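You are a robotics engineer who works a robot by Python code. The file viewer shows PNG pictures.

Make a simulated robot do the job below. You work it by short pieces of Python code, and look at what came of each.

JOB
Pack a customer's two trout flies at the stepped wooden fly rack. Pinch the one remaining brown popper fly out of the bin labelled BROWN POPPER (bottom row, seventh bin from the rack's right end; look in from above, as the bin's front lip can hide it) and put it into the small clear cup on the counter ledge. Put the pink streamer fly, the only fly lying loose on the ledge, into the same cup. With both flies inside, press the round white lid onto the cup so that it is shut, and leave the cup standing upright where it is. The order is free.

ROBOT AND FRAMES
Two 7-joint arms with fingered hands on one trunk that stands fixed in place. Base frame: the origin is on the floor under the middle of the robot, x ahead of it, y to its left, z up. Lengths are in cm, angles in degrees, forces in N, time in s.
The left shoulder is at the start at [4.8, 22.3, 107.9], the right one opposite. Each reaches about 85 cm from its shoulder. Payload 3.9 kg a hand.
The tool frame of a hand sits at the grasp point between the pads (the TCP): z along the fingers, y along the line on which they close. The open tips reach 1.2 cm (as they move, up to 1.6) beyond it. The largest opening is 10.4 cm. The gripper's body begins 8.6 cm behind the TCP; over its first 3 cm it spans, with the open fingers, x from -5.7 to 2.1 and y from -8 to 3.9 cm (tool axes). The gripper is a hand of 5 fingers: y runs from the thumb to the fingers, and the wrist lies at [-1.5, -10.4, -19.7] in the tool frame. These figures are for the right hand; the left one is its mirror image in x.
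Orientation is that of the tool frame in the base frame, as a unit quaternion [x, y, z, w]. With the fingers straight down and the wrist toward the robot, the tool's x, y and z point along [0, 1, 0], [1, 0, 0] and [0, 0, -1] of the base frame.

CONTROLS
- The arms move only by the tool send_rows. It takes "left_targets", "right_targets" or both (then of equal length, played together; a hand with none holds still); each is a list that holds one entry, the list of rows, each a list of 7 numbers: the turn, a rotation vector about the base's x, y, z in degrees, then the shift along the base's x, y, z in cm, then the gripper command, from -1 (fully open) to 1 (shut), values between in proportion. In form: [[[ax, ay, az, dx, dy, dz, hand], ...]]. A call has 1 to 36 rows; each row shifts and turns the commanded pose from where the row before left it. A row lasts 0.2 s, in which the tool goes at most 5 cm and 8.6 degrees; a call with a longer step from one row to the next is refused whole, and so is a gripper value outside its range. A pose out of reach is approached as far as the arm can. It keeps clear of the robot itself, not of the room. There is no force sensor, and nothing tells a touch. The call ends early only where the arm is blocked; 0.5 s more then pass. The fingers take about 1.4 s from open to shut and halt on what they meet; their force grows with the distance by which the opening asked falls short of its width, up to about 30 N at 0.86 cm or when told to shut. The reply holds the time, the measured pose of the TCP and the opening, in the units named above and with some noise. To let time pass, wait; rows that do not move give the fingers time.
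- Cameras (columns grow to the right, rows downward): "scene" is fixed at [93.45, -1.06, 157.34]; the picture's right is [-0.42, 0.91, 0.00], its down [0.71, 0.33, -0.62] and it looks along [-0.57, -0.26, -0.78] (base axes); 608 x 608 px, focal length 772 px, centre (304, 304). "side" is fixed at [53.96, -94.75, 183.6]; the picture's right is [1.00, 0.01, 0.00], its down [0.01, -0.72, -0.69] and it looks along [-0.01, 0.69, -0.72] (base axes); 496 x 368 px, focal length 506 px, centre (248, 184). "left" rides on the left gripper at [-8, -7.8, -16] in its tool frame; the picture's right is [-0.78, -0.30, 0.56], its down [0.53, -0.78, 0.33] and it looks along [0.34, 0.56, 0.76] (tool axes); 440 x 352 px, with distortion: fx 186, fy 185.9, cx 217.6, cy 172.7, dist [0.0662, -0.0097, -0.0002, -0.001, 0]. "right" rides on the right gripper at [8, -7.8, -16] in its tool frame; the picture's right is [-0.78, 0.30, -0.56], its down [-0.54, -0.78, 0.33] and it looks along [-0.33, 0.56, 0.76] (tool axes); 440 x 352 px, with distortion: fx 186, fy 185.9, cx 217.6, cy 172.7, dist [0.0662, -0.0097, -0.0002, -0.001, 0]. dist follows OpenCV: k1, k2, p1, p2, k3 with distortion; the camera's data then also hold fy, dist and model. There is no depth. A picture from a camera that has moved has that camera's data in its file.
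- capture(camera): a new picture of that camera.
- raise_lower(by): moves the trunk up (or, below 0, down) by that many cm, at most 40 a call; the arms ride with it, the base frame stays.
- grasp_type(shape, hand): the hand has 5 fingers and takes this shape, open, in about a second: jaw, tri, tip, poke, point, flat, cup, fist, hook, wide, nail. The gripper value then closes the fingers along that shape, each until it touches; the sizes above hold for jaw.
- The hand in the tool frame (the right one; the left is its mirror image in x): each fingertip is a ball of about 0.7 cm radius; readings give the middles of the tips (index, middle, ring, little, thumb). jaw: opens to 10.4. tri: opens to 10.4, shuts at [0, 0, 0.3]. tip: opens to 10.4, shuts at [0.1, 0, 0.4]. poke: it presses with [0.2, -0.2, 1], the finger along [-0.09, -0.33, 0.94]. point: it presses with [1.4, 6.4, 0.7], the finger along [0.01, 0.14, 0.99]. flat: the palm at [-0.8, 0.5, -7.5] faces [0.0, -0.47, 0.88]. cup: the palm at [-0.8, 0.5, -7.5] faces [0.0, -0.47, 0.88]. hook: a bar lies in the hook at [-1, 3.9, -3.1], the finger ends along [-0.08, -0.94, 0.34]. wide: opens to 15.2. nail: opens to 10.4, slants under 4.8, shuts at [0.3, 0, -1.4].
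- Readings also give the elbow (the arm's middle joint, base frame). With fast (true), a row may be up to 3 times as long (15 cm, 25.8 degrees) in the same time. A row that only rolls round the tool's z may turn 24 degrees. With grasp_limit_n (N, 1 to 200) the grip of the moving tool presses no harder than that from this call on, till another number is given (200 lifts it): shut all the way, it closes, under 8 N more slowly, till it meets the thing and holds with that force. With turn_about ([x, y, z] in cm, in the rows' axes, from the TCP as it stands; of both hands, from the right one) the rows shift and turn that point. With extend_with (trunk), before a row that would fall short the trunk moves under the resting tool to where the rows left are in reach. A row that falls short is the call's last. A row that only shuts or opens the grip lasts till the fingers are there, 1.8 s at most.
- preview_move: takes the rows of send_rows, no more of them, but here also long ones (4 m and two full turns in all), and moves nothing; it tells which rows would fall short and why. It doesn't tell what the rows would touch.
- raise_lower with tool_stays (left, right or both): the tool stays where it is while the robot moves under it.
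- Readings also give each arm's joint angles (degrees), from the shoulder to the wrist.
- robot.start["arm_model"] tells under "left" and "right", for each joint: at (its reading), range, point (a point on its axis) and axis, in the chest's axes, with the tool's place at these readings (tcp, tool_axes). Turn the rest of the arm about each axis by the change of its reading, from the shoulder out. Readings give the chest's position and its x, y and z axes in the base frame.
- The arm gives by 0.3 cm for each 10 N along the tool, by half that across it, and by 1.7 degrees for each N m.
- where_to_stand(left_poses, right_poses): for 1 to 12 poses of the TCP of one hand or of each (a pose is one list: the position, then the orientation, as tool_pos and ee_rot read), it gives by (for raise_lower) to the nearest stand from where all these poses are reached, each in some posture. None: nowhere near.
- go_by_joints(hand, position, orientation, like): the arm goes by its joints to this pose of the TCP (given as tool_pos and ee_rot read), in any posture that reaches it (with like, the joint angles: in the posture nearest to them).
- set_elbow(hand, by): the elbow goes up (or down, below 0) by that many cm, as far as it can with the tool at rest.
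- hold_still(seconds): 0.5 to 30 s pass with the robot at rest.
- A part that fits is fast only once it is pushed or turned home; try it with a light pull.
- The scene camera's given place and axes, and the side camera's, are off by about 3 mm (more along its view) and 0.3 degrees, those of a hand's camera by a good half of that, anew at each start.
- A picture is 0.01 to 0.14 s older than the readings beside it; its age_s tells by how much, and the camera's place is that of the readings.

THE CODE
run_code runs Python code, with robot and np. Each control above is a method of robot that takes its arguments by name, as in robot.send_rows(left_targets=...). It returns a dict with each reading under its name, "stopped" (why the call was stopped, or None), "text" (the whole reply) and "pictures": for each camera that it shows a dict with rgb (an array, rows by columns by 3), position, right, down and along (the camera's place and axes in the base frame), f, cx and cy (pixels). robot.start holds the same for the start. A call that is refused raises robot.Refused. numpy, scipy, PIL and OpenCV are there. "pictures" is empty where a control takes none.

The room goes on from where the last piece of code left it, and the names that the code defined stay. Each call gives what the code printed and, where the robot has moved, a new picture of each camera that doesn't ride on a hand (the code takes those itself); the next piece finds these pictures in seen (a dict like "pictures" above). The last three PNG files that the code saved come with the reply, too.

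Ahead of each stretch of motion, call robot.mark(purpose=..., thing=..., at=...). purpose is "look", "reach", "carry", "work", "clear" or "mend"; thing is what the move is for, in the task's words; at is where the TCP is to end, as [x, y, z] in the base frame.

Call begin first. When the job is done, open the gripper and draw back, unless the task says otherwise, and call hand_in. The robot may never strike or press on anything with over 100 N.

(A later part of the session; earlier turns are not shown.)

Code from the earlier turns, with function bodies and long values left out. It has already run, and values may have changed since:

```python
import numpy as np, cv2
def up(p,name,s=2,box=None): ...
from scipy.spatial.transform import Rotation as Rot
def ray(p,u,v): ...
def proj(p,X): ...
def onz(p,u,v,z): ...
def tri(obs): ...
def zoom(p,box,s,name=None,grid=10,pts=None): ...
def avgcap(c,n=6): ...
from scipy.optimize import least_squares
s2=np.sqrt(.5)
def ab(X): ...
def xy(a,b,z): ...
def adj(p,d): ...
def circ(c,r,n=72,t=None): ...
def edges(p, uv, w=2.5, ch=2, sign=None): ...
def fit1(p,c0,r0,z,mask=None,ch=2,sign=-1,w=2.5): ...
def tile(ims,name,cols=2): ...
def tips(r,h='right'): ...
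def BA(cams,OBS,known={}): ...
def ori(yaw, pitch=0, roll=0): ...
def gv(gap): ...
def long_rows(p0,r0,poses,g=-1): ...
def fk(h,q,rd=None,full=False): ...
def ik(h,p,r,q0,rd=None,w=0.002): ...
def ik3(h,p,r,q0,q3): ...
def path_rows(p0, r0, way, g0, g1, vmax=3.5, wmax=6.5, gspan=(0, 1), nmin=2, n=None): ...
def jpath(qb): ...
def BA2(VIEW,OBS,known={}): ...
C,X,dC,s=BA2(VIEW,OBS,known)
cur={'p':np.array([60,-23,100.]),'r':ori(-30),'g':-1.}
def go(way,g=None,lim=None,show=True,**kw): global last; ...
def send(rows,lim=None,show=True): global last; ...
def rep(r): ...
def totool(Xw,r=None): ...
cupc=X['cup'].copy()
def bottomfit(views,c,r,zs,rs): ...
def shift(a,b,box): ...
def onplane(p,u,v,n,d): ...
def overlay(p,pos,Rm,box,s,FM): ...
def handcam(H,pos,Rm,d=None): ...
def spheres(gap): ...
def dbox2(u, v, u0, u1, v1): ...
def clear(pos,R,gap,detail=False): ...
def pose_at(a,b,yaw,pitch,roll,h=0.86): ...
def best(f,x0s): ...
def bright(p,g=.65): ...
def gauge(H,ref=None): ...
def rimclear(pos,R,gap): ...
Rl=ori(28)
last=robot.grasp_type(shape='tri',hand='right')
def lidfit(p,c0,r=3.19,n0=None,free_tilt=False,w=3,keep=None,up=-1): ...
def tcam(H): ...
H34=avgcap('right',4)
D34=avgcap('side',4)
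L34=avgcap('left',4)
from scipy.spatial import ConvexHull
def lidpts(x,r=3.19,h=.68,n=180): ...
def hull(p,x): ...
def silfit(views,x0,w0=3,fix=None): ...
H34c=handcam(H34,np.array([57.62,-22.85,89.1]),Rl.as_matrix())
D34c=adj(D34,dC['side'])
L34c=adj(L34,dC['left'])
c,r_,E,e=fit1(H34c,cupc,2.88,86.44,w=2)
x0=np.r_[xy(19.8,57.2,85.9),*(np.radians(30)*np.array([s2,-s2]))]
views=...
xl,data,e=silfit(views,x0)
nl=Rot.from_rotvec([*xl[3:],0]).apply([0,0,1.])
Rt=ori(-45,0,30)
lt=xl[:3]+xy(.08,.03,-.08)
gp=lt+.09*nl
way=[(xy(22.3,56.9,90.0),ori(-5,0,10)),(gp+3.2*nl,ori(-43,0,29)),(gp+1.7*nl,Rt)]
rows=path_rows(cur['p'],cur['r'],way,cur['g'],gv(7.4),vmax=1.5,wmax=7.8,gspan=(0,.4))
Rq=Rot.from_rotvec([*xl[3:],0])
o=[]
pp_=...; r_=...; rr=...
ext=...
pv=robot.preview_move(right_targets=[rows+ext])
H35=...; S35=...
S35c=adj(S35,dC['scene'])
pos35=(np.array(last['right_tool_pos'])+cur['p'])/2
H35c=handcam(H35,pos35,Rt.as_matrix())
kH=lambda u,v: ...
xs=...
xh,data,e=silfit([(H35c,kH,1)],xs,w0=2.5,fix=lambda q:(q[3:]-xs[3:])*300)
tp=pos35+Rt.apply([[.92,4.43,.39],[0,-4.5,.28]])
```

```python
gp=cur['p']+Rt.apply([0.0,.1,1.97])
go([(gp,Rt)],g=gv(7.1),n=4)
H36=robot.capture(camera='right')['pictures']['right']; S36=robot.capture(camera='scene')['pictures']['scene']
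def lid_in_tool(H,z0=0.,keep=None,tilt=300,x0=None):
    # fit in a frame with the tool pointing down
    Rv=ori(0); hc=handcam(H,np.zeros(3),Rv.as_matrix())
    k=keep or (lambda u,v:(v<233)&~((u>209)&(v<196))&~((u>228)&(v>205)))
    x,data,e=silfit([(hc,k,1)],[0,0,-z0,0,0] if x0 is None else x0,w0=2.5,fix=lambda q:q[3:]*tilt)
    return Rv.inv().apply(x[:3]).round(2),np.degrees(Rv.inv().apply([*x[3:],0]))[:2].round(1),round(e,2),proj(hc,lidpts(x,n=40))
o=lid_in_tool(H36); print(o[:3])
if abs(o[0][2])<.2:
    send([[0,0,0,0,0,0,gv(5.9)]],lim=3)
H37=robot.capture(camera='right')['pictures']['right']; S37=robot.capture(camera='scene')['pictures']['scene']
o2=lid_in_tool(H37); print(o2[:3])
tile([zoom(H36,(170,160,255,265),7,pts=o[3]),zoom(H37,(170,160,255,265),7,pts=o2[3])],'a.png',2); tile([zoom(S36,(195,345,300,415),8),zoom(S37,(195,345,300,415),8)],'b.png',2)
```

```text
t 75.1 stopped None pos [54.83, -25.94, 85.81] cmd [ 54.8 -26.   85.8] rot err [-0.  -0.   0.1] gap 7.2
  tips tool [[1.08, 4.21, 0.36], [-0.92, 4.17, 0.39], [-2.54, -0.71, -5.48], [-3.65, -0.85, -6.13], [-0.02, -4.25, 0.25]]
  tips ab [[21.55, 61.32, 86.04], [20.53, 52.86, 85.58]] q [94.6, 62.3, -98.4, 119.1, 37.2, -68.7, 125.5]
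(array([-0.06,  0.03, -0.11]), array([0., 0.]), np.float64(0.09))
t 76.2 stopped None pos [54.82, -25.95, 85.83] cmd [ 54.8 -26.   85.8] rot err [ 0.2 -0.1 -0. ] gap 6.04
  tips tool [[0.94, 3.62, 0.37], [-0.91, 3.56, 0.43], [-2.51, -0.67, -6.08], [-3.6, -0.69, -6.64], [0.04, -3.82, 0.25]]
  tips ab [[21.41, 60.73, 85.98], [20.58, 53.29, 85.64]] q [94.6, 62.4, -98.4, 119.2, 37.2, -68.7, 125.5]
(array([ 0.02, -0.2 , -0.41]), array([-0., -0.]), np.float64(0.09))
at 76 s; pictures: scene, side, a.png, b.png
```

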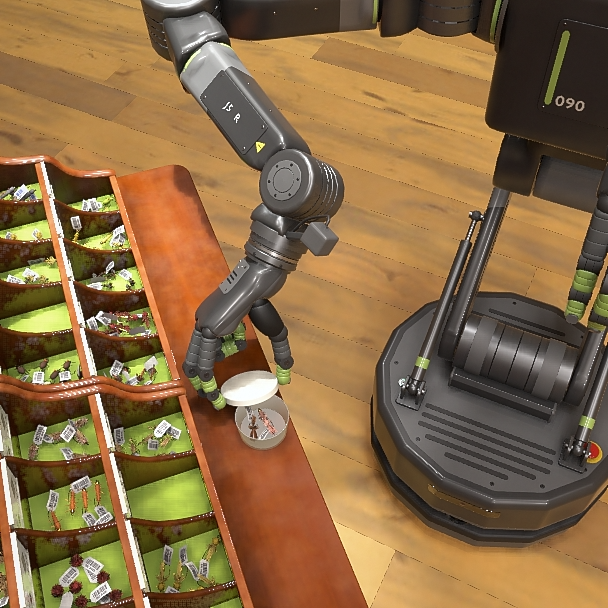

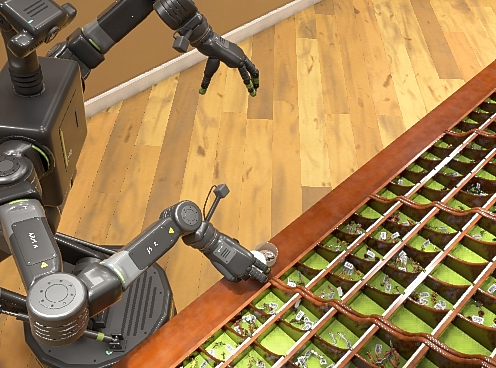

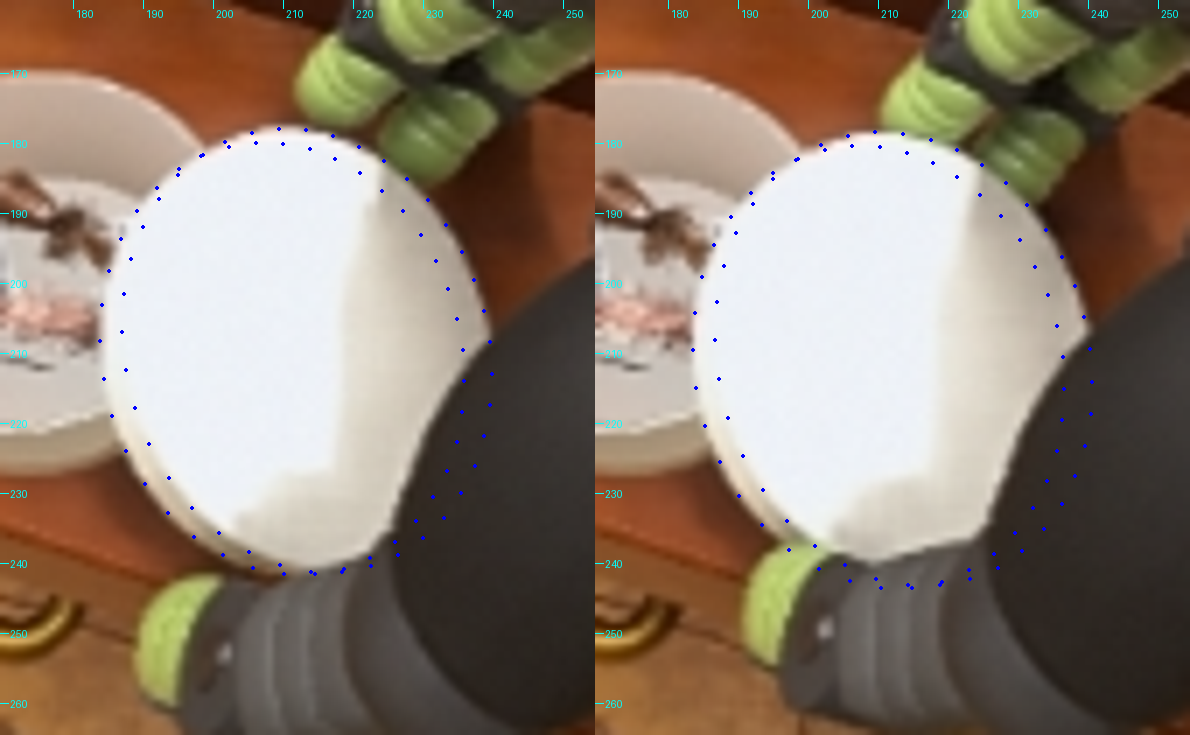

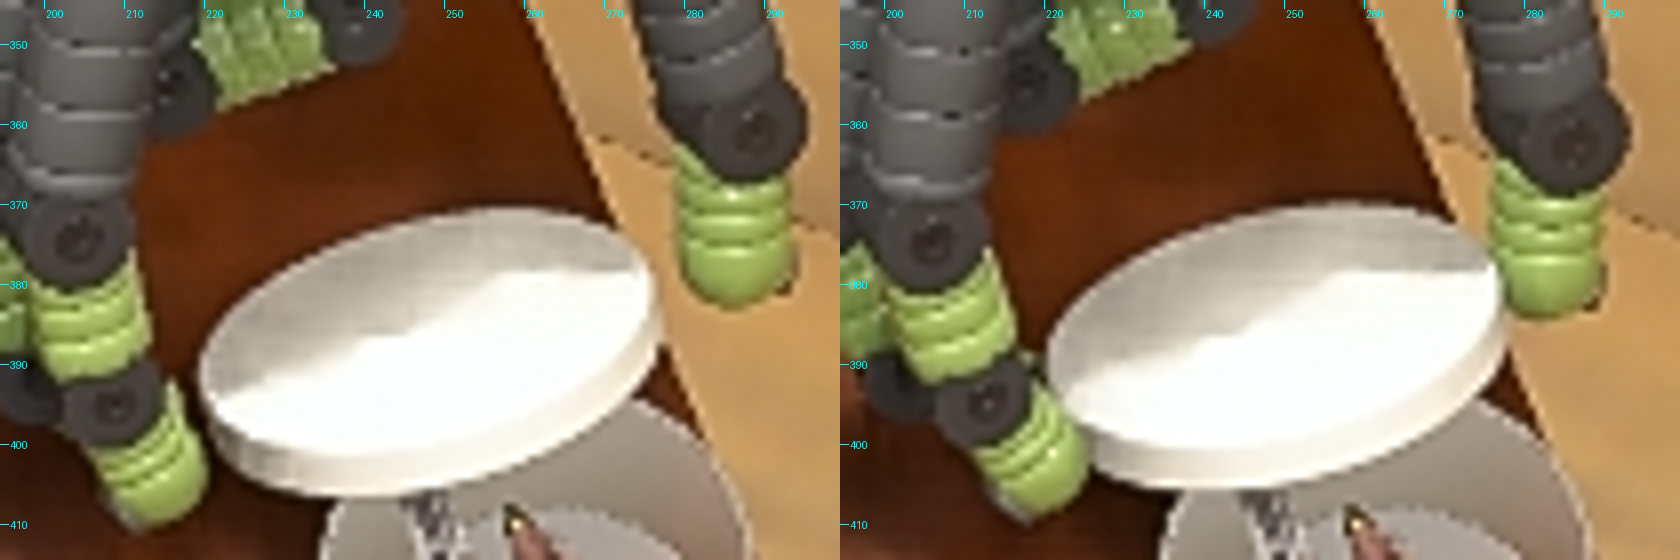

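```python
Rv=ori(-45); tg=np.array([cupc[0],cupc[1],88.3])+xy(0,.05,0)
robot.mark(purpose='carry',thing='round white lid',at=[float(tg[0]),float(tg[1]),86.6])
way=[(cur['p']+xy(-.05,0,1.3),ori(-45,0,26)),(xy(22,57.05,88.45),ori(-45,0,10)),(tg,Rv)]
rows=path_rows(cur['p'],cur['r'],way,cur['g'],cur['g'],vmax=1.0,wmax=6)
pp_=cur['p'].copy();rr=cur['r'];o=[]
for r_ in rows:
    pp_=pp_+r_[3:6]; rr=Rot.from_rotvec(np.radians(r_[:3]))*rr
    Q=rr.inv().apply(circ(cupc,2.87,120)-pp_)-[0,0,.5]
    o.append(float(np.hypot(np.maximum(np.hypot(Q[:,0],Q[:,1])-3.2,0),np.maximum(Q[:,2],0)).min().round(2)))
print(o)
send(rows)
H38=avgcap('right',3); S38=avgcap('scene',3); D38=avgcap('side',3); L38=avgcap('left',3)
tile([zoom(H38,(160,160,255,265),8),zoom(S38,(205,365,310,460),8)],'a.png',2); tile([zoom(D38,(235,220,295,280),12),zoom(L38,(355,95,430,160),11)],'b.png',2)
```

```text
[0.13, 0.85, 1.23, 1.42, 1.47, 1.4, 1.38, 1.37, 1.36]
t 78.6 stopped None pos [57.83, -22.64, 88.27] cmd [ 57.86 -22.75  88.3 ] rot err [-0.1  0.1 -0.1] gap 6.04
  tips tool [[0.94, 3.62, 0.37], [-0.91, 3.56, 0.43], [-2.54, -0.65, -6.09], [-3.67, -0.7, -6.61], [0.04, -3.82, 0.25]]
  tips ab [[25.82, 60.52, 87.9], [24.93, 53.08, 88.02]] q [103.4, 37.6, -98.5, 96.3, 58.3, -93.8, 103.8]
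at 79 s; pictures: scene, side, a.png, b.png
```

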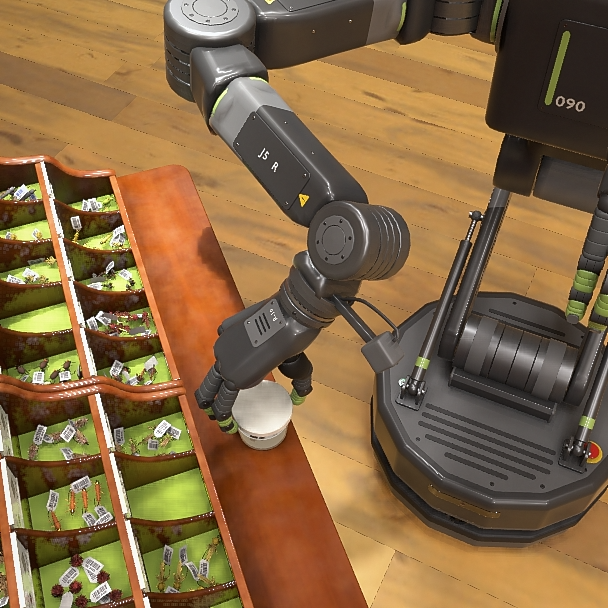

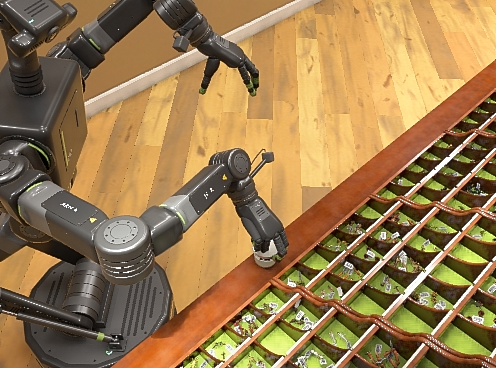

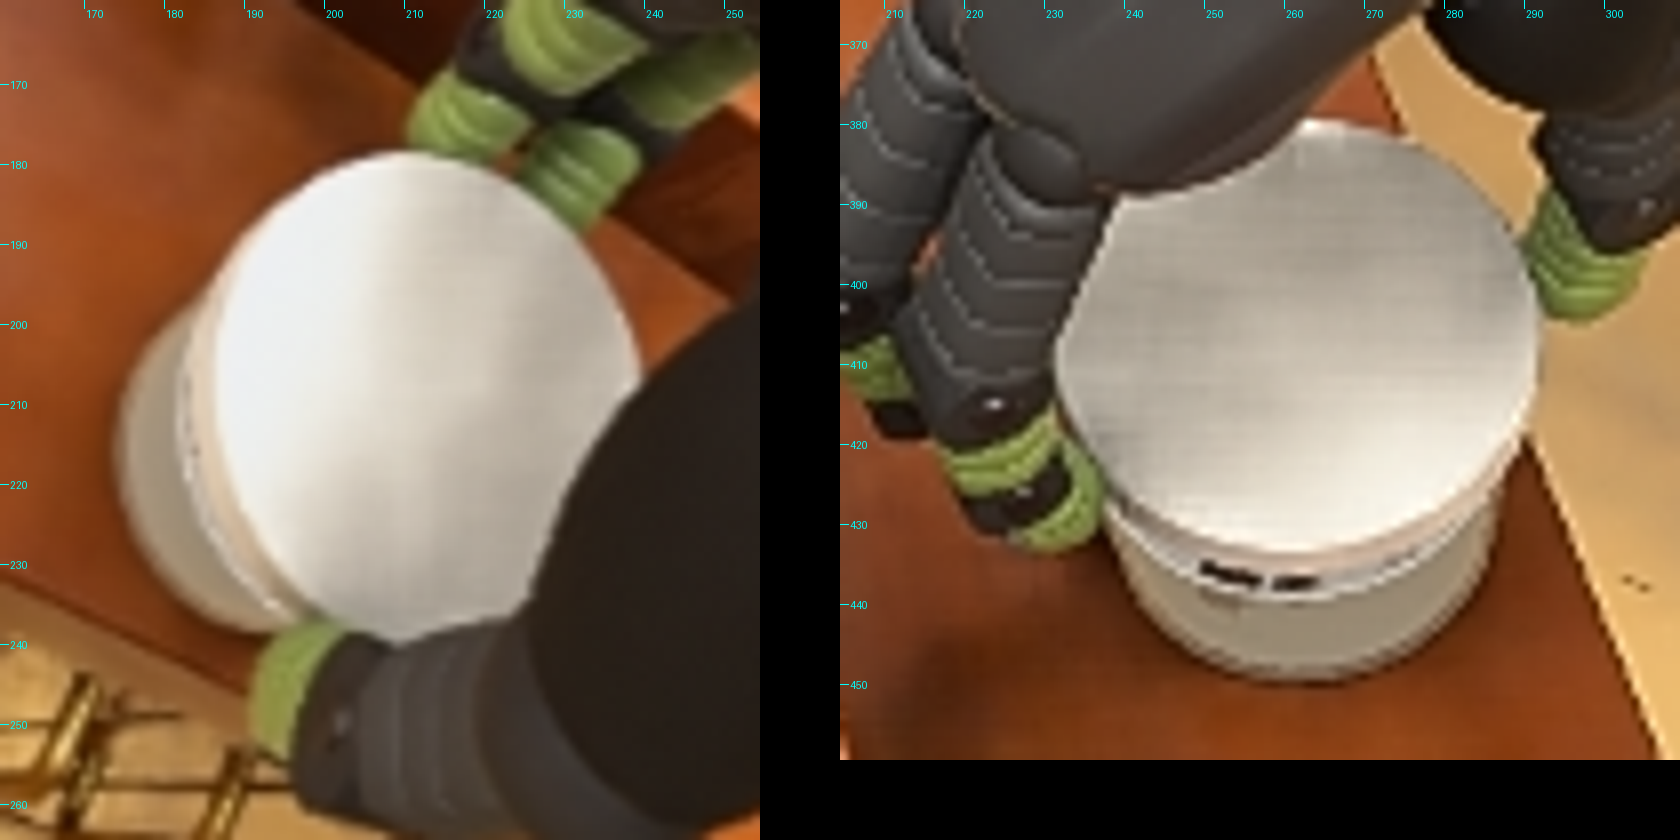

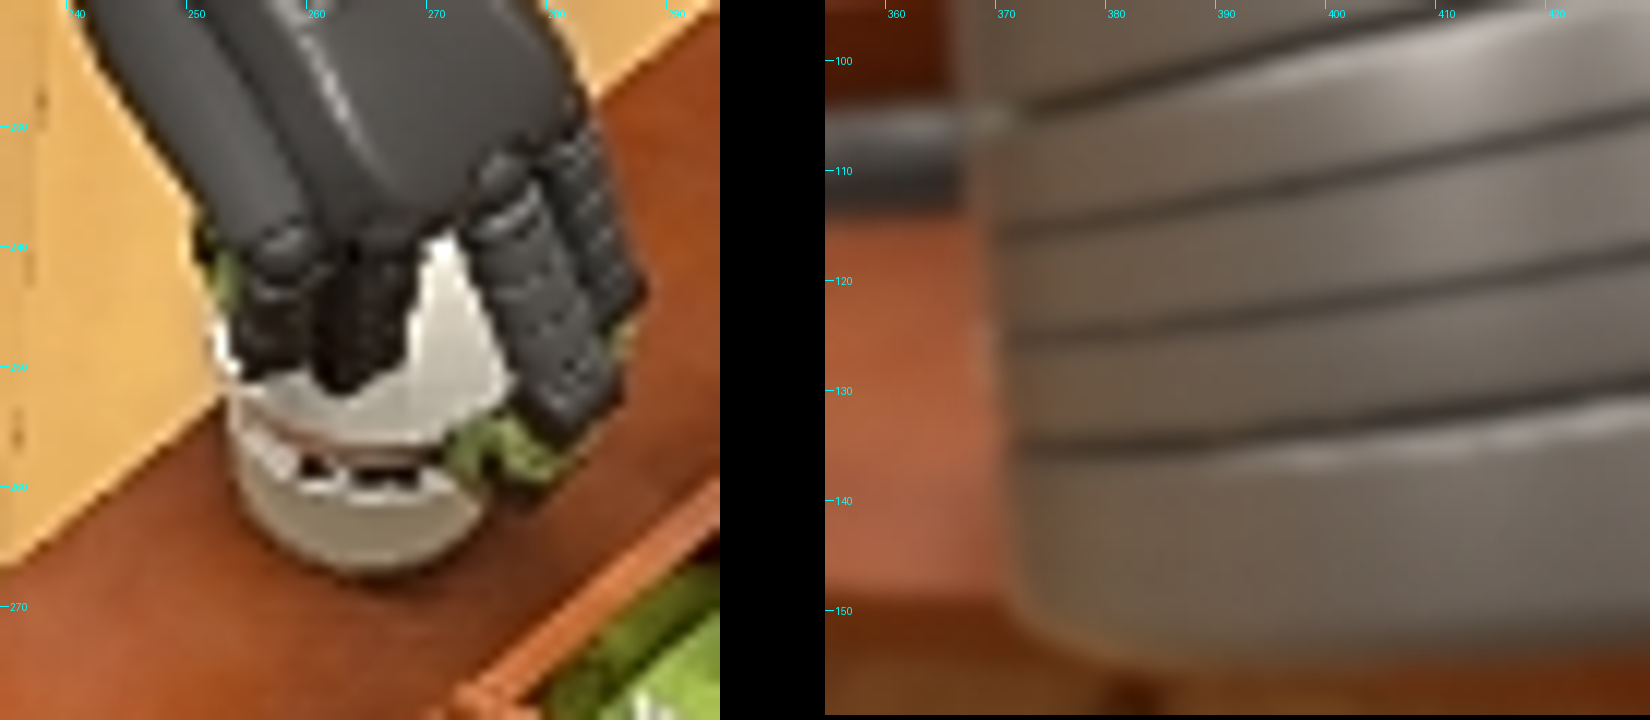

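```python
S38c=adj(S38,dC['scene']); pos38=(np.array(last['right_tool_pos'])+cur['p'])/2; H38c=handcam(H38,pos38,Rv.as_matrix())
def cedges(p,c,r,keep,w=1.5,n=120,sign=-1,thr=8):
    E,st_=edges(p,proj(p,circ(c,r,n)),w=w,ch=2,sign=sign); ok=(st_>thr)&keep(E[:,0],E[:,1]); return E[ok]
def cres(p,E,c,r,tilt=(0,0),shift=np.zeros(3)):
    Rs=[ray(p,u,v) for u,v in E]; o=Rs[0][0]+shift; Dd=np.array([d for _,d in Rs]); n=Rot.from_rotvec([*tilt,0]).apply([0,0,1.])
    return np.linalg.norm(o+Dd*(((c-o)@n)/(Dd@n))[:,None]-c,axis=1)-r
# has the cup moved? bottom edge in the scene, now against the start
kb=lambda u,v:(v>436)&(u>242)&(u<283)
cb0=np.array([cupc[0],cupc[1],83.79])
for nm,p in [('start',C['scene']),('35',S35c),('now',S38c)]:
    E=cedges(p,cb0,2.55,kb); s=least_squares(lambda q:cres(p,E,np.r_[q,83.79],2.55),cb0[:2],loss='cauchy',f_scale=.03); print(nm,s.x.round(3))
    if nm=='start': b_start=s.x
dcup=s.x-b_start; cupn=np.r_[np.array([57.81,-22.71])+dcup,86.44]; print('cup',cupn)
l0=np.r_[pos38[:2],88.45]
kS=lambda u,v:((u>265)&(v<392)&(u<287))|((u>284)&(v>403))|((v>426)&(u>242))|((u<234)&(v>407)&(v<414))
kH=lambda u,v:((u<210)&(v<232))|((u>233)&(v>191)&(v<204))|((u>222)&(u<224)&(v<183))
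for it in range(3):
    ES=cedges(S38c,l0,3.2,kS,w=2.5 if it==0 else 1.2); EH=cedges(H38c,l0,3.2,kH,w=2 if it==0 else 1.2)
    ER=cedges(H38c,cupn,2.9,lambda u,v:(v>208)&(v<236)&(u<194),w=1.2); EB=cedges(H38c,np.r_[cupn[:2],83.79],2.55,lambda u,v:(u<190)&(v>203),w=1.5)
    def f(q):
        return np.r_[cres(S38c,ES,q[:3],3.21,q[3:5]),cres(H38c,EH,q[:3],3.2,q[3:5],q[5:8]),cres(H38c,ER,cupn,2.9,shift=q[5:8]),cres(H38c,EB,np.r_[cupn[:2],83.79],2.55,shift=q[5:8]),q[5:8]*.15,q[3:5]*.5]
    s=least_squares(f,np.r_[l0,0,0,0,0,0],loss='cauchy',f_scale=.03); l0=s.x[:3]
print('lid top',s.x[:3].round(2),'off a,b',ab(s.x[:3]-cupn).round(2),'tilt',np.degrees(s.x[3:5]).round(1),'cam shift',s.x[5:].round(2),np.median(abs(s.fun)).round(3),'tool',Rv.inv().apply(s.x[:3]-pos38-s.x[5:]).round(2))
lidfit38=s.x.copy()
tile([zoom(H38,(165,170,250,255),9,pts=np.vstack([EH,ER,EB])),zoom(S38,(220,370,305,455),9,pts=ES)],'a.png',2)
```

```text
start [ 57.894 -22.69 ]
35 [ 57.899 -22.668]
now [ 57.921 -22.666]
cup [ 57.8370568  -22.68656979  86.44      ]
lid top [ 57.79 -22.6   88.43] off a,b [ 0.03 -0.09  1.99] tilt [0.3 0.9] cam shift [ 0.11 -0.13 -0.37] 0.022 tool [ 0.05 -0.27 -0.51]
at 79 s; pictures: a.png
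```

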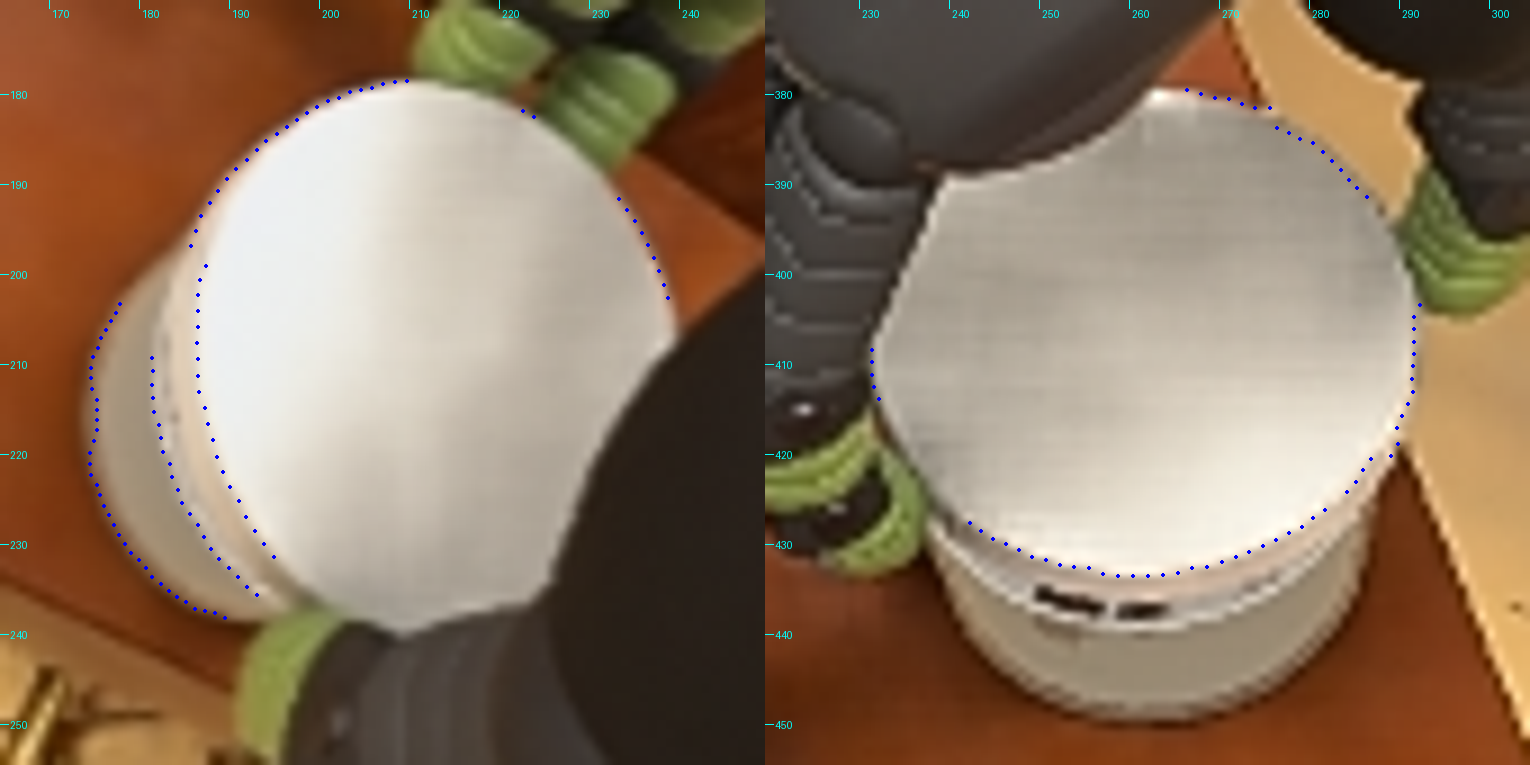

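```python
robot.mark(purpose='work',thing='round white lid',at=[float(v) for v in cur['p']+xy(-.03,.09,-2.0)])
g=cur['g']
send([[0,0,0,*xy(da,db,dz),g] for da,db,dz in [(-.03,.09,-.4),(0,0,-.5),(0,0,-.4),(0,0,-.3),(0,0,-.2),(0,0,-.2)]])
H39=avgcap('right',3); S39=avgcap('scene',3); D39=avgcap('side',3)
print('shift of the lid in the hand camera',shift(H38,H39,(200,172,212,186)),shift(H38,H39,(230,188,243,203)))
S39c=adj(S39,dC['scene'])
def lid_scene(p,z0,keep):
    c=np.r_[cupn[:2],z0]
    for it in range(3):
        E=cedges(p,c,3.21,keep,w=2.5 if it==0 else 1.2)
        s=least_squares(lambda q:cres(p,E,xy(ab(cupn)[0],q[0],q[1]),3.21),ab(c)[1:],loss='cauchy',f_scale=.03); c=xy(ab(cupn)[0],*s.x)
    return (ab(c)-ab(cupn)).round(2),np.median(abs(s.fun)).round(3),E
o=lid_scene(S39c,86.7,lambda u,v:((u>265)&(v<400)&(u<287))|((u>284)&(v>411))|((v>434)&(u>242))); print(o[:2])
tile([zoom(H39,(165,165,250,255),9),zoom(S39,(215,375,305,460),9,pts=o[2])],'a.png',2); zoom(D39,(235,220,295,280),12,'b.png')
```

```text
t 80.0 stopped None pos [57.95, -22.85, 86.47] cmd [ 57.9  -22.83  86.3 ] rot err [-0.   0.  -0.1] gap 6.04
  tips tool [[0.94, 3.62, 0.37], [-0.91, 3.56, 0.43], [-2.54, -0.65, -6.09], [-3.67, -0.7, -6.61], [0.04, -3.82, 0.25]]
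  tips ab [[25.75, 60.76, 86.1], [24.86, 53.31, 86.22]] q [101.2, 37.6, -99.9, 95.9, 56.5, -91.5, 105.0]
shift of the lid in the hand camera (array([ 0.41, -0.49], dtype=float32), 0.997) (array([0.3 , 0.02], dtype=float32), 0.956)
(array([0.  , 0.12, 0.39]), np.float64(0.023))
at 80 s; pictures: scene, side, a.png, b.png
```

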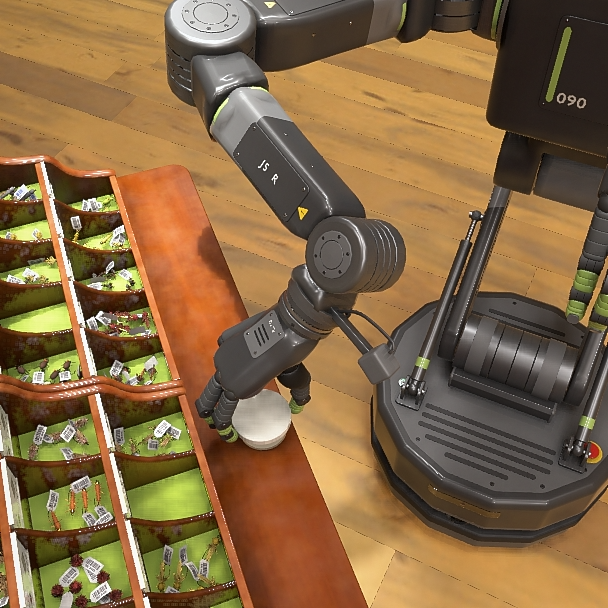

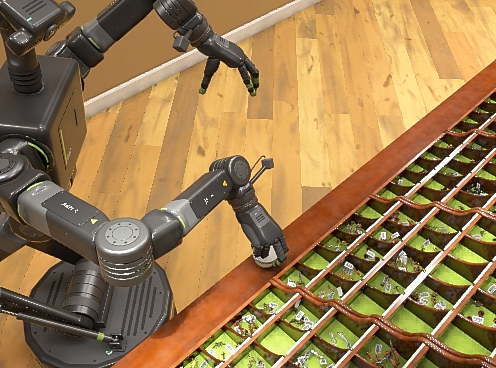

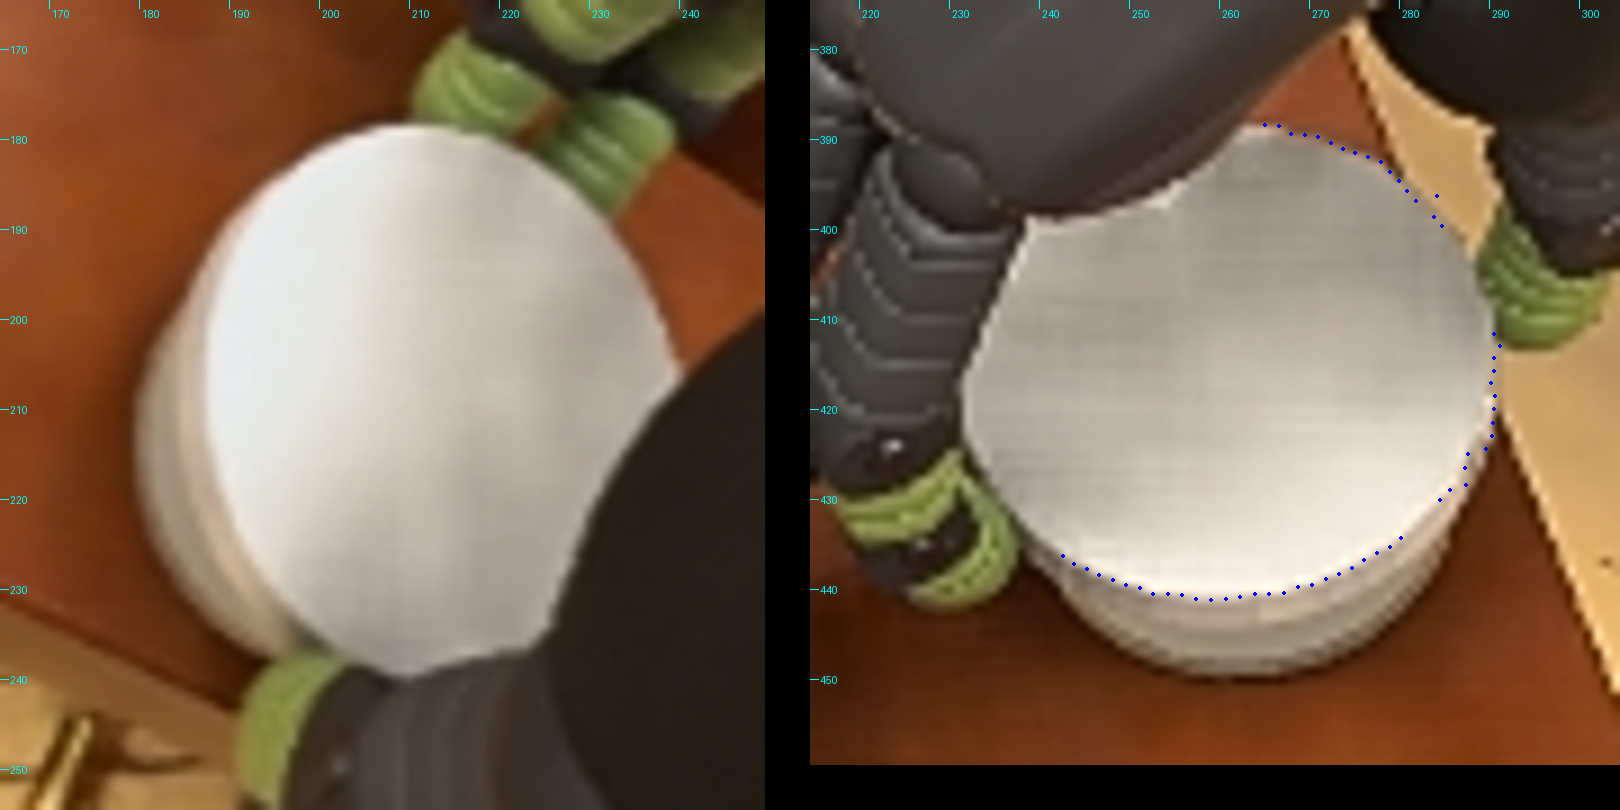

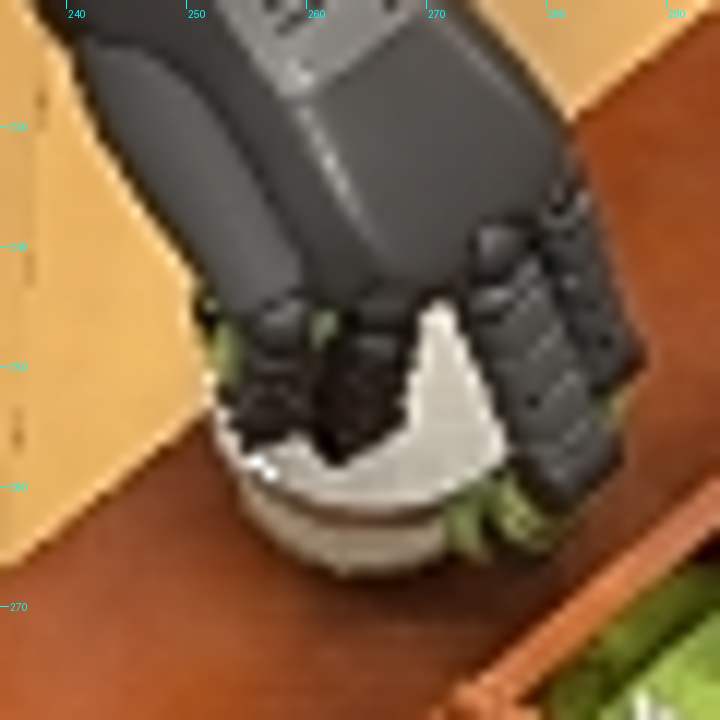

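```python
pc=np.array([cupn[0],cupn[1],86.9])
robot.mark(purpose='work',thing='round white lid',at=[float(v) for v in pc])
send([[0,0,0,0,0,0,gv(7.0)]],lim=30,show=False)
dxy=pc[:2]-cur['p'][:2]
rows=[[0,0,0,0,0,.9,gv(7.0)],[0,0,0,0,0,1.2,gv(7.0)],[0,0,0,dxy[0],dxy[1],.5,gv(6.4)],[0,0,0,0,0,.1,gv(5.0)],[0,0,0,0,0,0,gv(3.6)],[0,0,0,0,0,-.2,gv(2.5)],[0,0,0,0,0,-.35,gv(2.5)]]
send(rows)
H40=avgcap('right',3); S40=avgcap('scene',3); D40=avgcap('side',3)
o=lid_scene(adj(S40,dC['scene']),86.8,lambda u,v:((u>281)&(v>405))|((v>425))); print(o[:2])
tile([zoom(H40,(160,165,245,255),9),zoom(S40,(215,375,305,460),9,pts=o[2])],'a.png',2); zoom(D40,(235,220,295,280),12,'b.png')
```

```text
t 84.0 stopped None pos [57.72, -22.58, 88.55] cmd [ 57.84 -22.69  88.45] rot err [-0.1  0.1 -0.1] gap 2.44
  tips tool [[0.75, 1.38, 0.18], [-0.93, 1.54, 0.18], [-2.41, -0.75, -5.62], [-3.57, -0.83, -6.33], [0.07, -1.16, 0.08]]
  tips ab [[25.6, 58.16, 88.37], [24.92, 55.62, 88.47]] q [103.6, 37.9, -97.6, 96.9, 58.3, -94.7, 103.6]
(array([0.  , 0.12, 0.46]), np.float64(0.02))
at 84 s; pictures: scene, side, a.png, b.png
```

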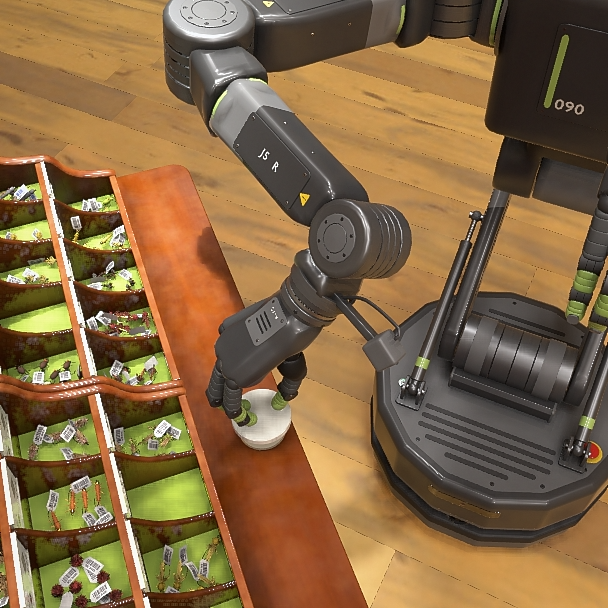

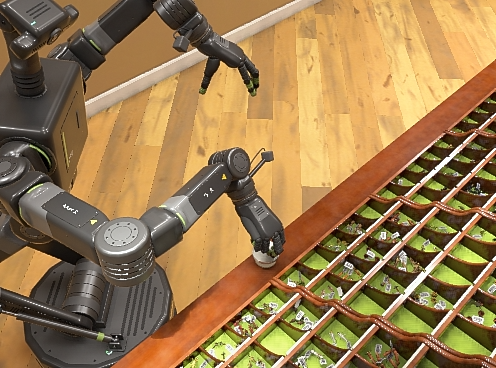

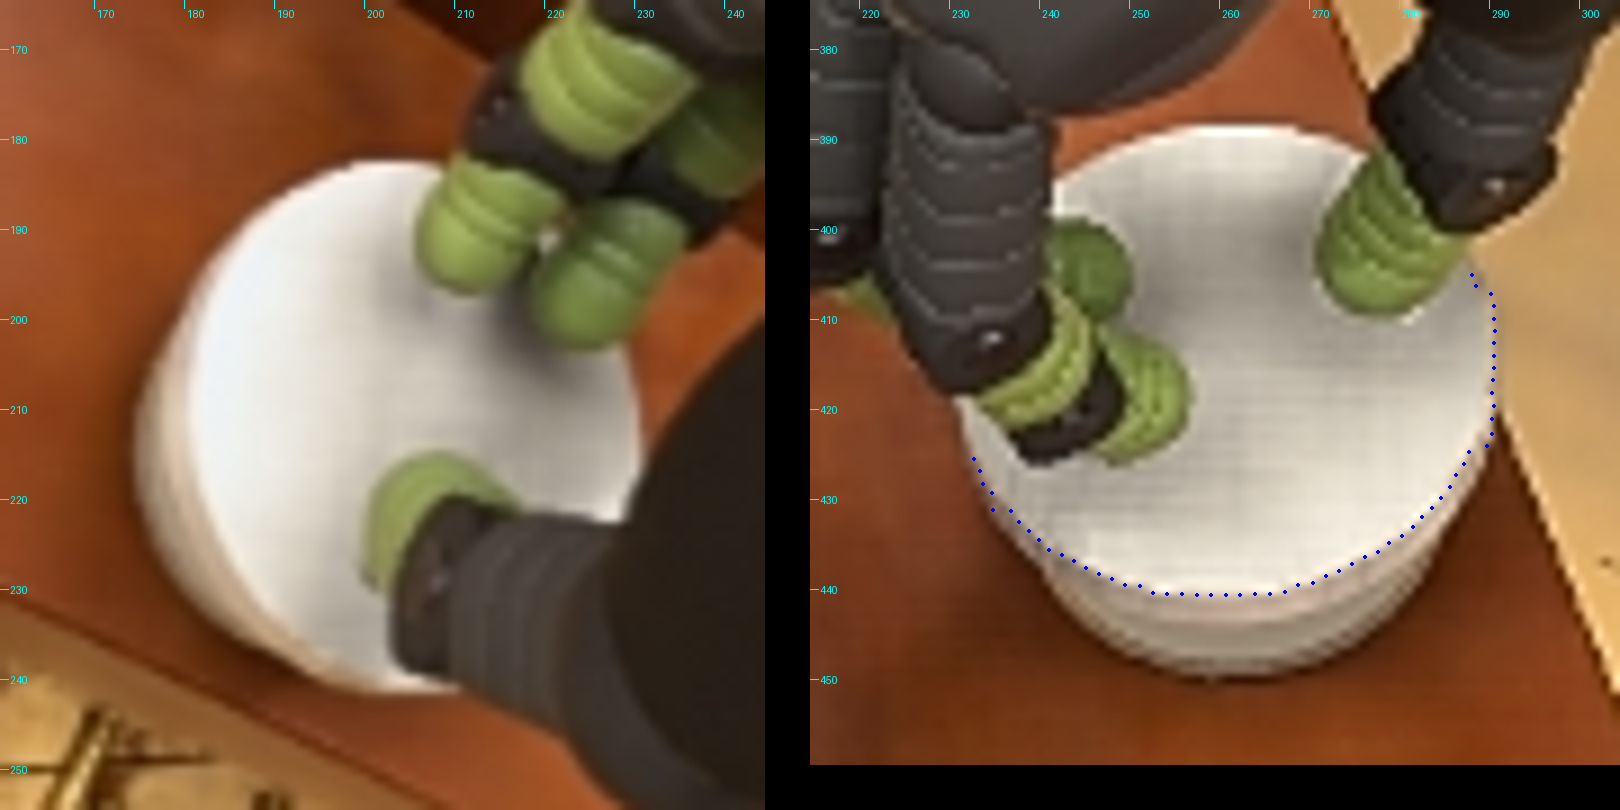

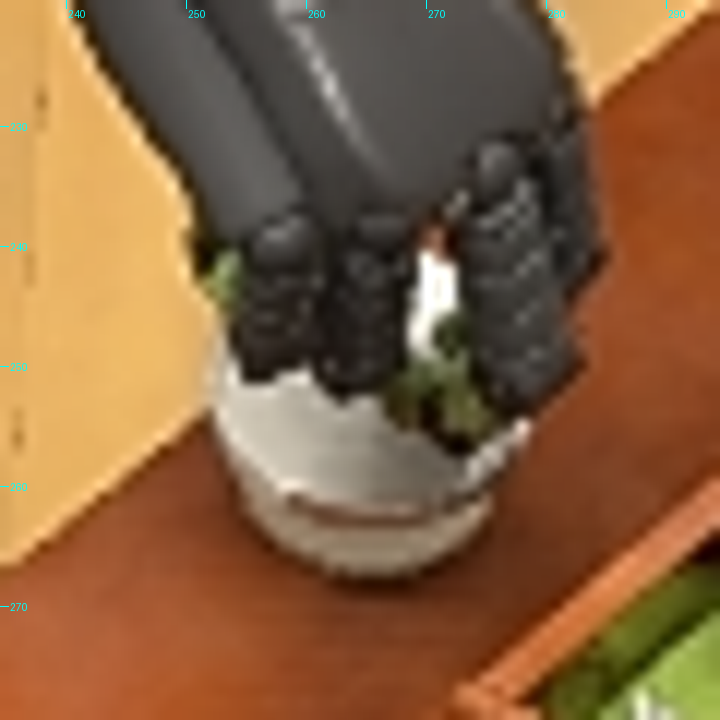

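```python
g=cur['g']
send([[0,0,0,0,0,dz,g] for dz in (-.4,-.3,-.25,-.25,-.25,0)])
H41=avgcap('right',3); S41=avgcap('scene',3); D41=avgcap('side',3)
kk=lambda u,v:((u>281)&(v>411))|((v>433))|((v<394)&(u>262)&(u<274))
o=lid_scene(adj(S41,dC['scene']),86.7,kk); print(o[:2],'before',lid_scene(adj(S40,dC['scene']),86.8,kk)[:2])
tile([zoom(H41,(160,165,245,255),9),zoom(S41,(215,375,305,460),9,pts=o[2])],'a.png',2); tile([zoom(D40,(245,235,285,275),18),zoom(D41,(245,235,285,275),18)],'b.png')
```

```text
t 85.4 stopped None pos [57.77, -22.63, 87.68] cmd [ 57.84 -22.69  87.  ] rot err [ 0.  -0.4 -0.2] gap 2.48
  tips tool [[0.92, 1.94, 0.44], [-0.87, 1.92, 0.39], [-2.43, -0.68, -5.5], [-3.58, -0.79, -6.13], [0.02, -2.17, 0.22]]
  tips ab [[25.76, 58.8, 87.25], [24.88, 54.68, 87.45]] q [102.6, 37.9, -97.6, 96.8, 57.2, -94.0, 104.1]
(array([0.  , 0.13, 0.38]), np.float64(0.022)) before (array([0.  , 0.13, 0.44]), np.float64(0.022))
at 85 s; pictures: scene, side, a.png, b.png
```

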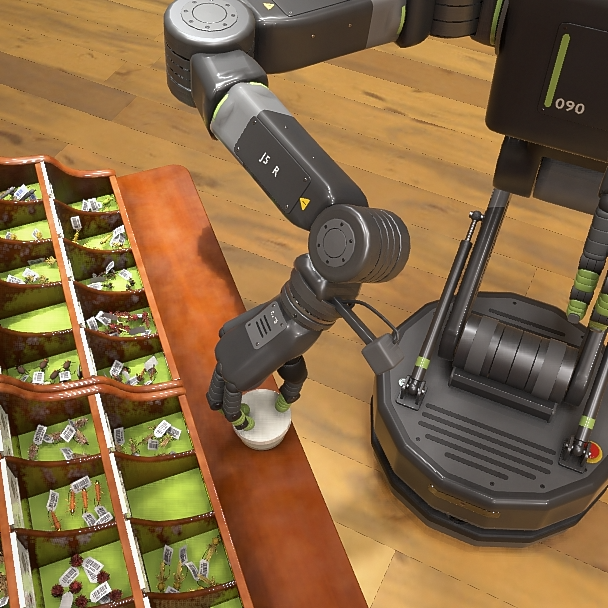

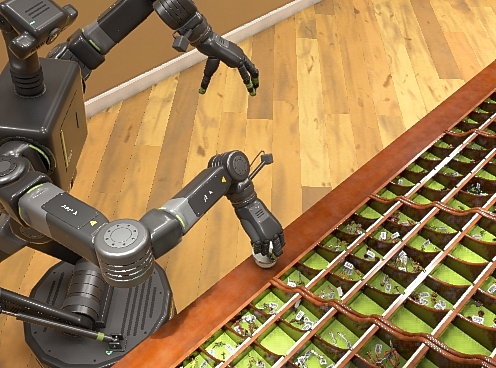

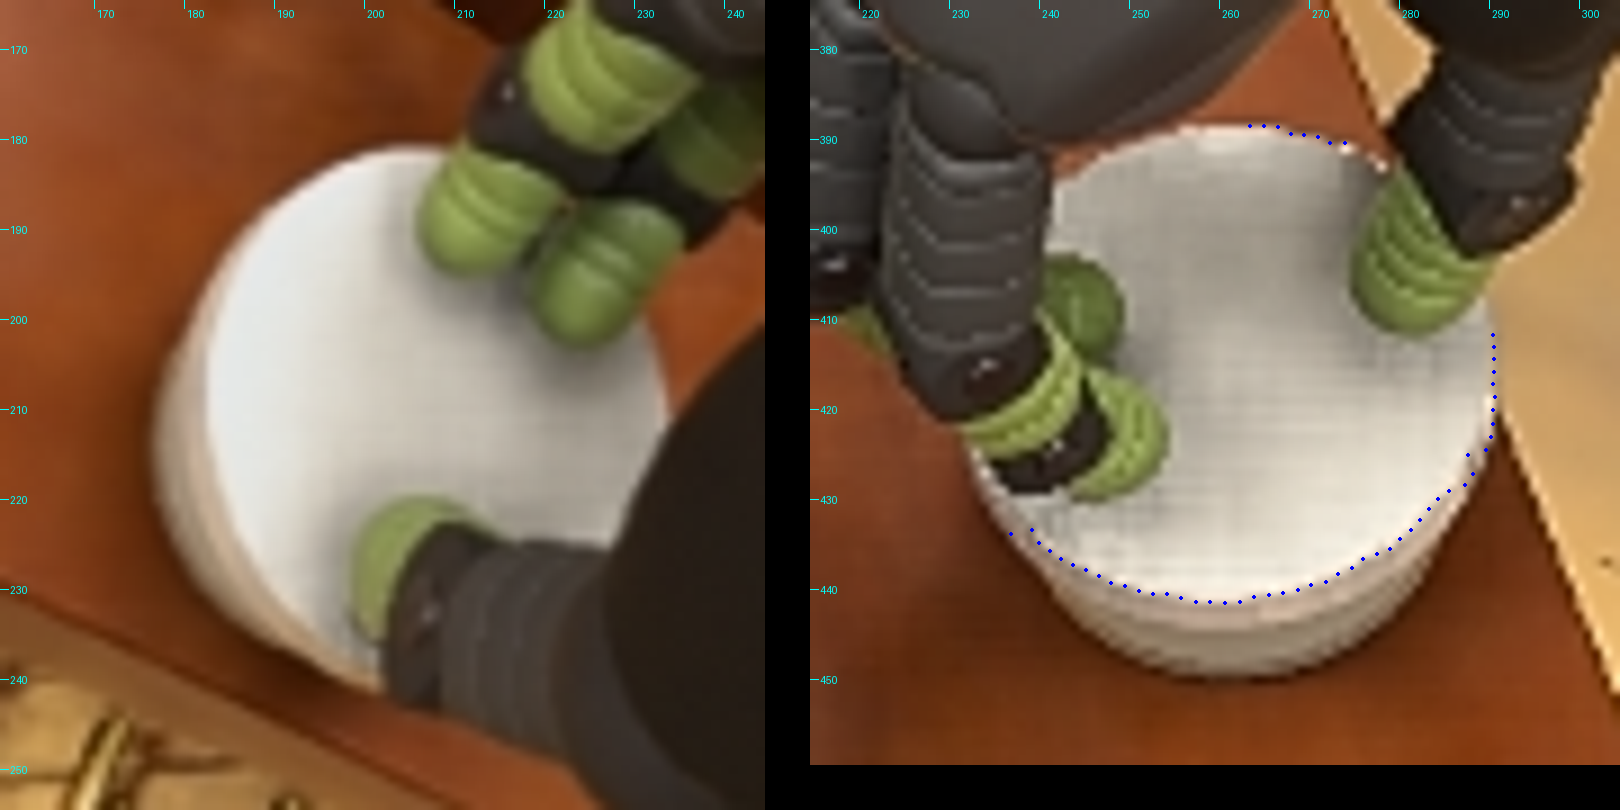

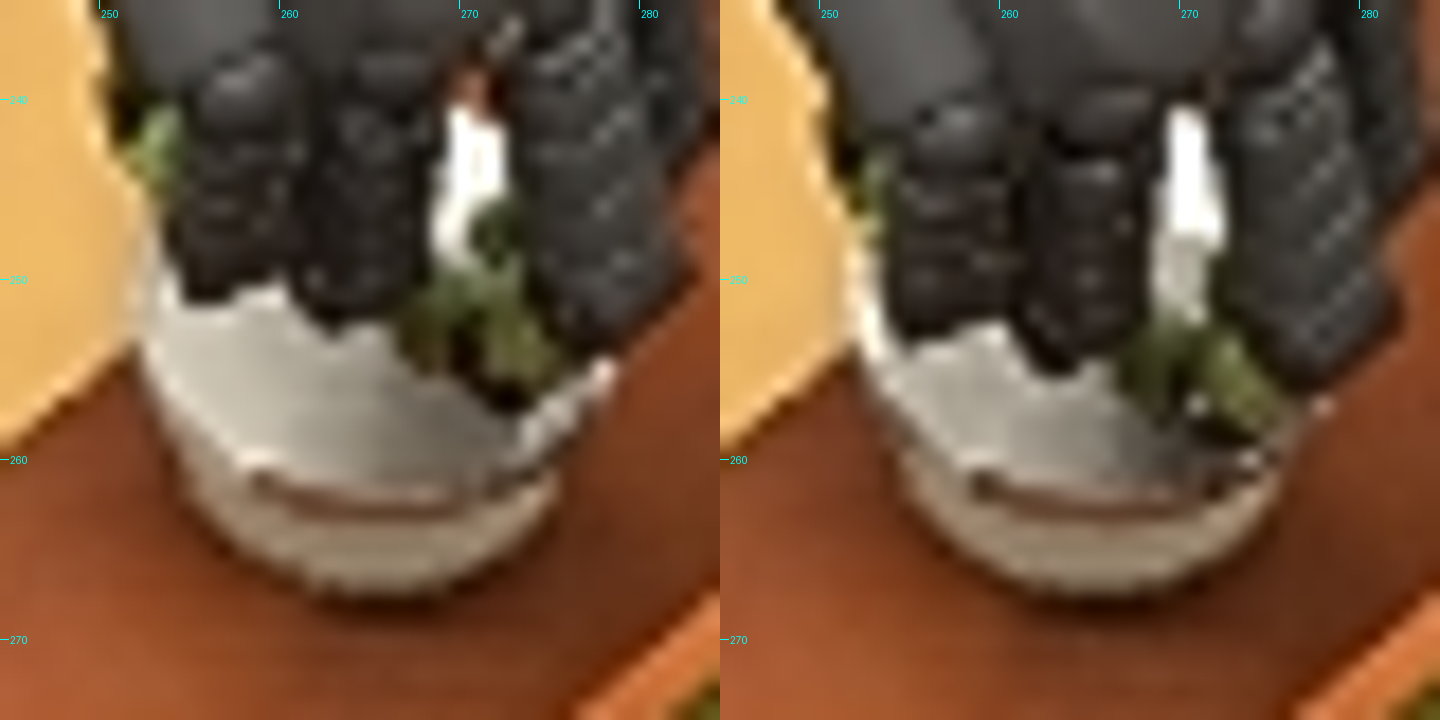

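```python
def jointfit(Sx,Hx,Dx,pos,R,kS,kH,name=None,z0=86.75):
    Sc_=adj(Sx,dC['scene']); Hc_=handcam(Hx,pos,R.as_matrix()); Dc_=adj(Dx,dC['side'])
    l0=np.r_[cupn[:2],z0]; r0=3.15; sh=np.zeros(3)
    for it in range(3):
        Hs=dict(Hc_); Hs['position']=Hc_['position']+sh
        ES=cedges(Sc_,l0,r0,kS,w=1.5 if it==0 else 1.0); EH=cedges(Hs,l0,r0,kH,w=1.8 if it==0 else 1.0)
        ED=cedges(Dc_,l0,r0,lambda u,v:(v>259)&(u>258)&(u<271),w=1.0)
        EB=cedges(Hs,np.r_[cupn[:2],83.72],2.6,lambda u,v:(u<186)&(v>203)&(v<232),w=2.0)
        def f(q):
            return np.r_[cres(Sc_,ES,q[:3],q[8],q[3:5]),cres(Hc_,EH,q[:3],q[8],q[3:5],q[5:8]),cres(Dc_,ED,q[:3]+dside,q[8],q[3:5])*.7,cres(Hc_,EB,np.r_[cupn[:2],83.72],2.6,shift=q[5:8])*.5,q[5:8]*.3,q[3:5]*.3]
        s=least_squares(f,np.r_[l0,0,0,0,0,0,r0],loss='cauchy',f_scale=.03); l0=s.x[:3]; r0=s.x[8]; sh=s.x[5:8]
    print('off a,b,z',ab(l0-cupn).round(2),'r',round(r0,2),'tilt',np.degrees(s.x[3:5]).round(1),'cam',sh.round(2),'res',np.median(abs(s.fun)).round(3),len(ES),len(EH),len(ED),len(EB))
    if name: tile([zoom(Hx,(165,170,245,250),8,pts=np.vstack([EH,EB])),zoom(Sx,(222,378,302,458),8,pts=ES),zoom(Dx,(245,235,285,275),16,pts=ED)],name,3)
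    return s.x
c,r_,E,e=fit1(C['side'],cupc,2.9,86.44,w=1.5); dside=np.r_[c[:2]-np.array([57.81,-22.71]),0]; print(dside.round(2))
kS=lambda u,v:((u>287)&(v>408)&(v<422))|((v>433)&(u>242))|((v<395)&(u>243)&(u<274))
kH=lambda u,v:((u<203)&(v<232))|((u>228)&(v>205)&(v<210))
jointfit(S40,H40,D40,np.array([57.78,-22.64,88.5]),Rv,kS,kH)
jointfit(S41,H41,D41,np.array([57.78,-22.64,87.68]),Rv,kS,kH,'a.png')
kS2=lambda u,v:((u>287)&(v>412)&(v<422))|((v>436)&(u>242))|((v<395)&(u>264)&(u<280))|((u<233)&(v>417)&(v<422))
jointfit(S39,H39,D39,np.array([57.92,-22.84,86.42]),Rv,kS2,lambda u,v:((u<209)&(v<232))|((u>233)&(v>191)&(v<204)))
# the side band of the lid and the cup below it, down the middle of the scene picture
for nm,s_ in [('placed',S39),('let go',S40),('pressed',S41)]: print(nm,s_['rgb'][437:452,259:263,2].mean(1).round().astype(int))
```

```text
[ 0.01 -0.02  0.  ]
off a,b,z [-0.09  0.07  0.23] r 3.2 tilt [-0.5 -0.1] cam [0.02 0.18 0.05] res 0.018 58 45 18 27
off a,b,z [-0.12  0.07  0.13] r 3.18 tilt [-1.3  1.1] cam [0.01 0.05 0.05] res 0.02 58 44 18 26
off a,b,z [-0.03  0.06  0.26] r 3.19 tilt [0.4 0. ] cam [ 0.05  0.   -0.11] res 0.011 44 50 18 23
placed [224 223 230 232 185 134 142 134 112 115 123  91  80  10  20]
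let go [216 212 224 215 164 144 152 125 112 115 124  91  80  14  22]
pressed [217 214 225 222 210 134 144 138  97 103 106 105  72  20  19]
at 85 s; pictures: a.png
```

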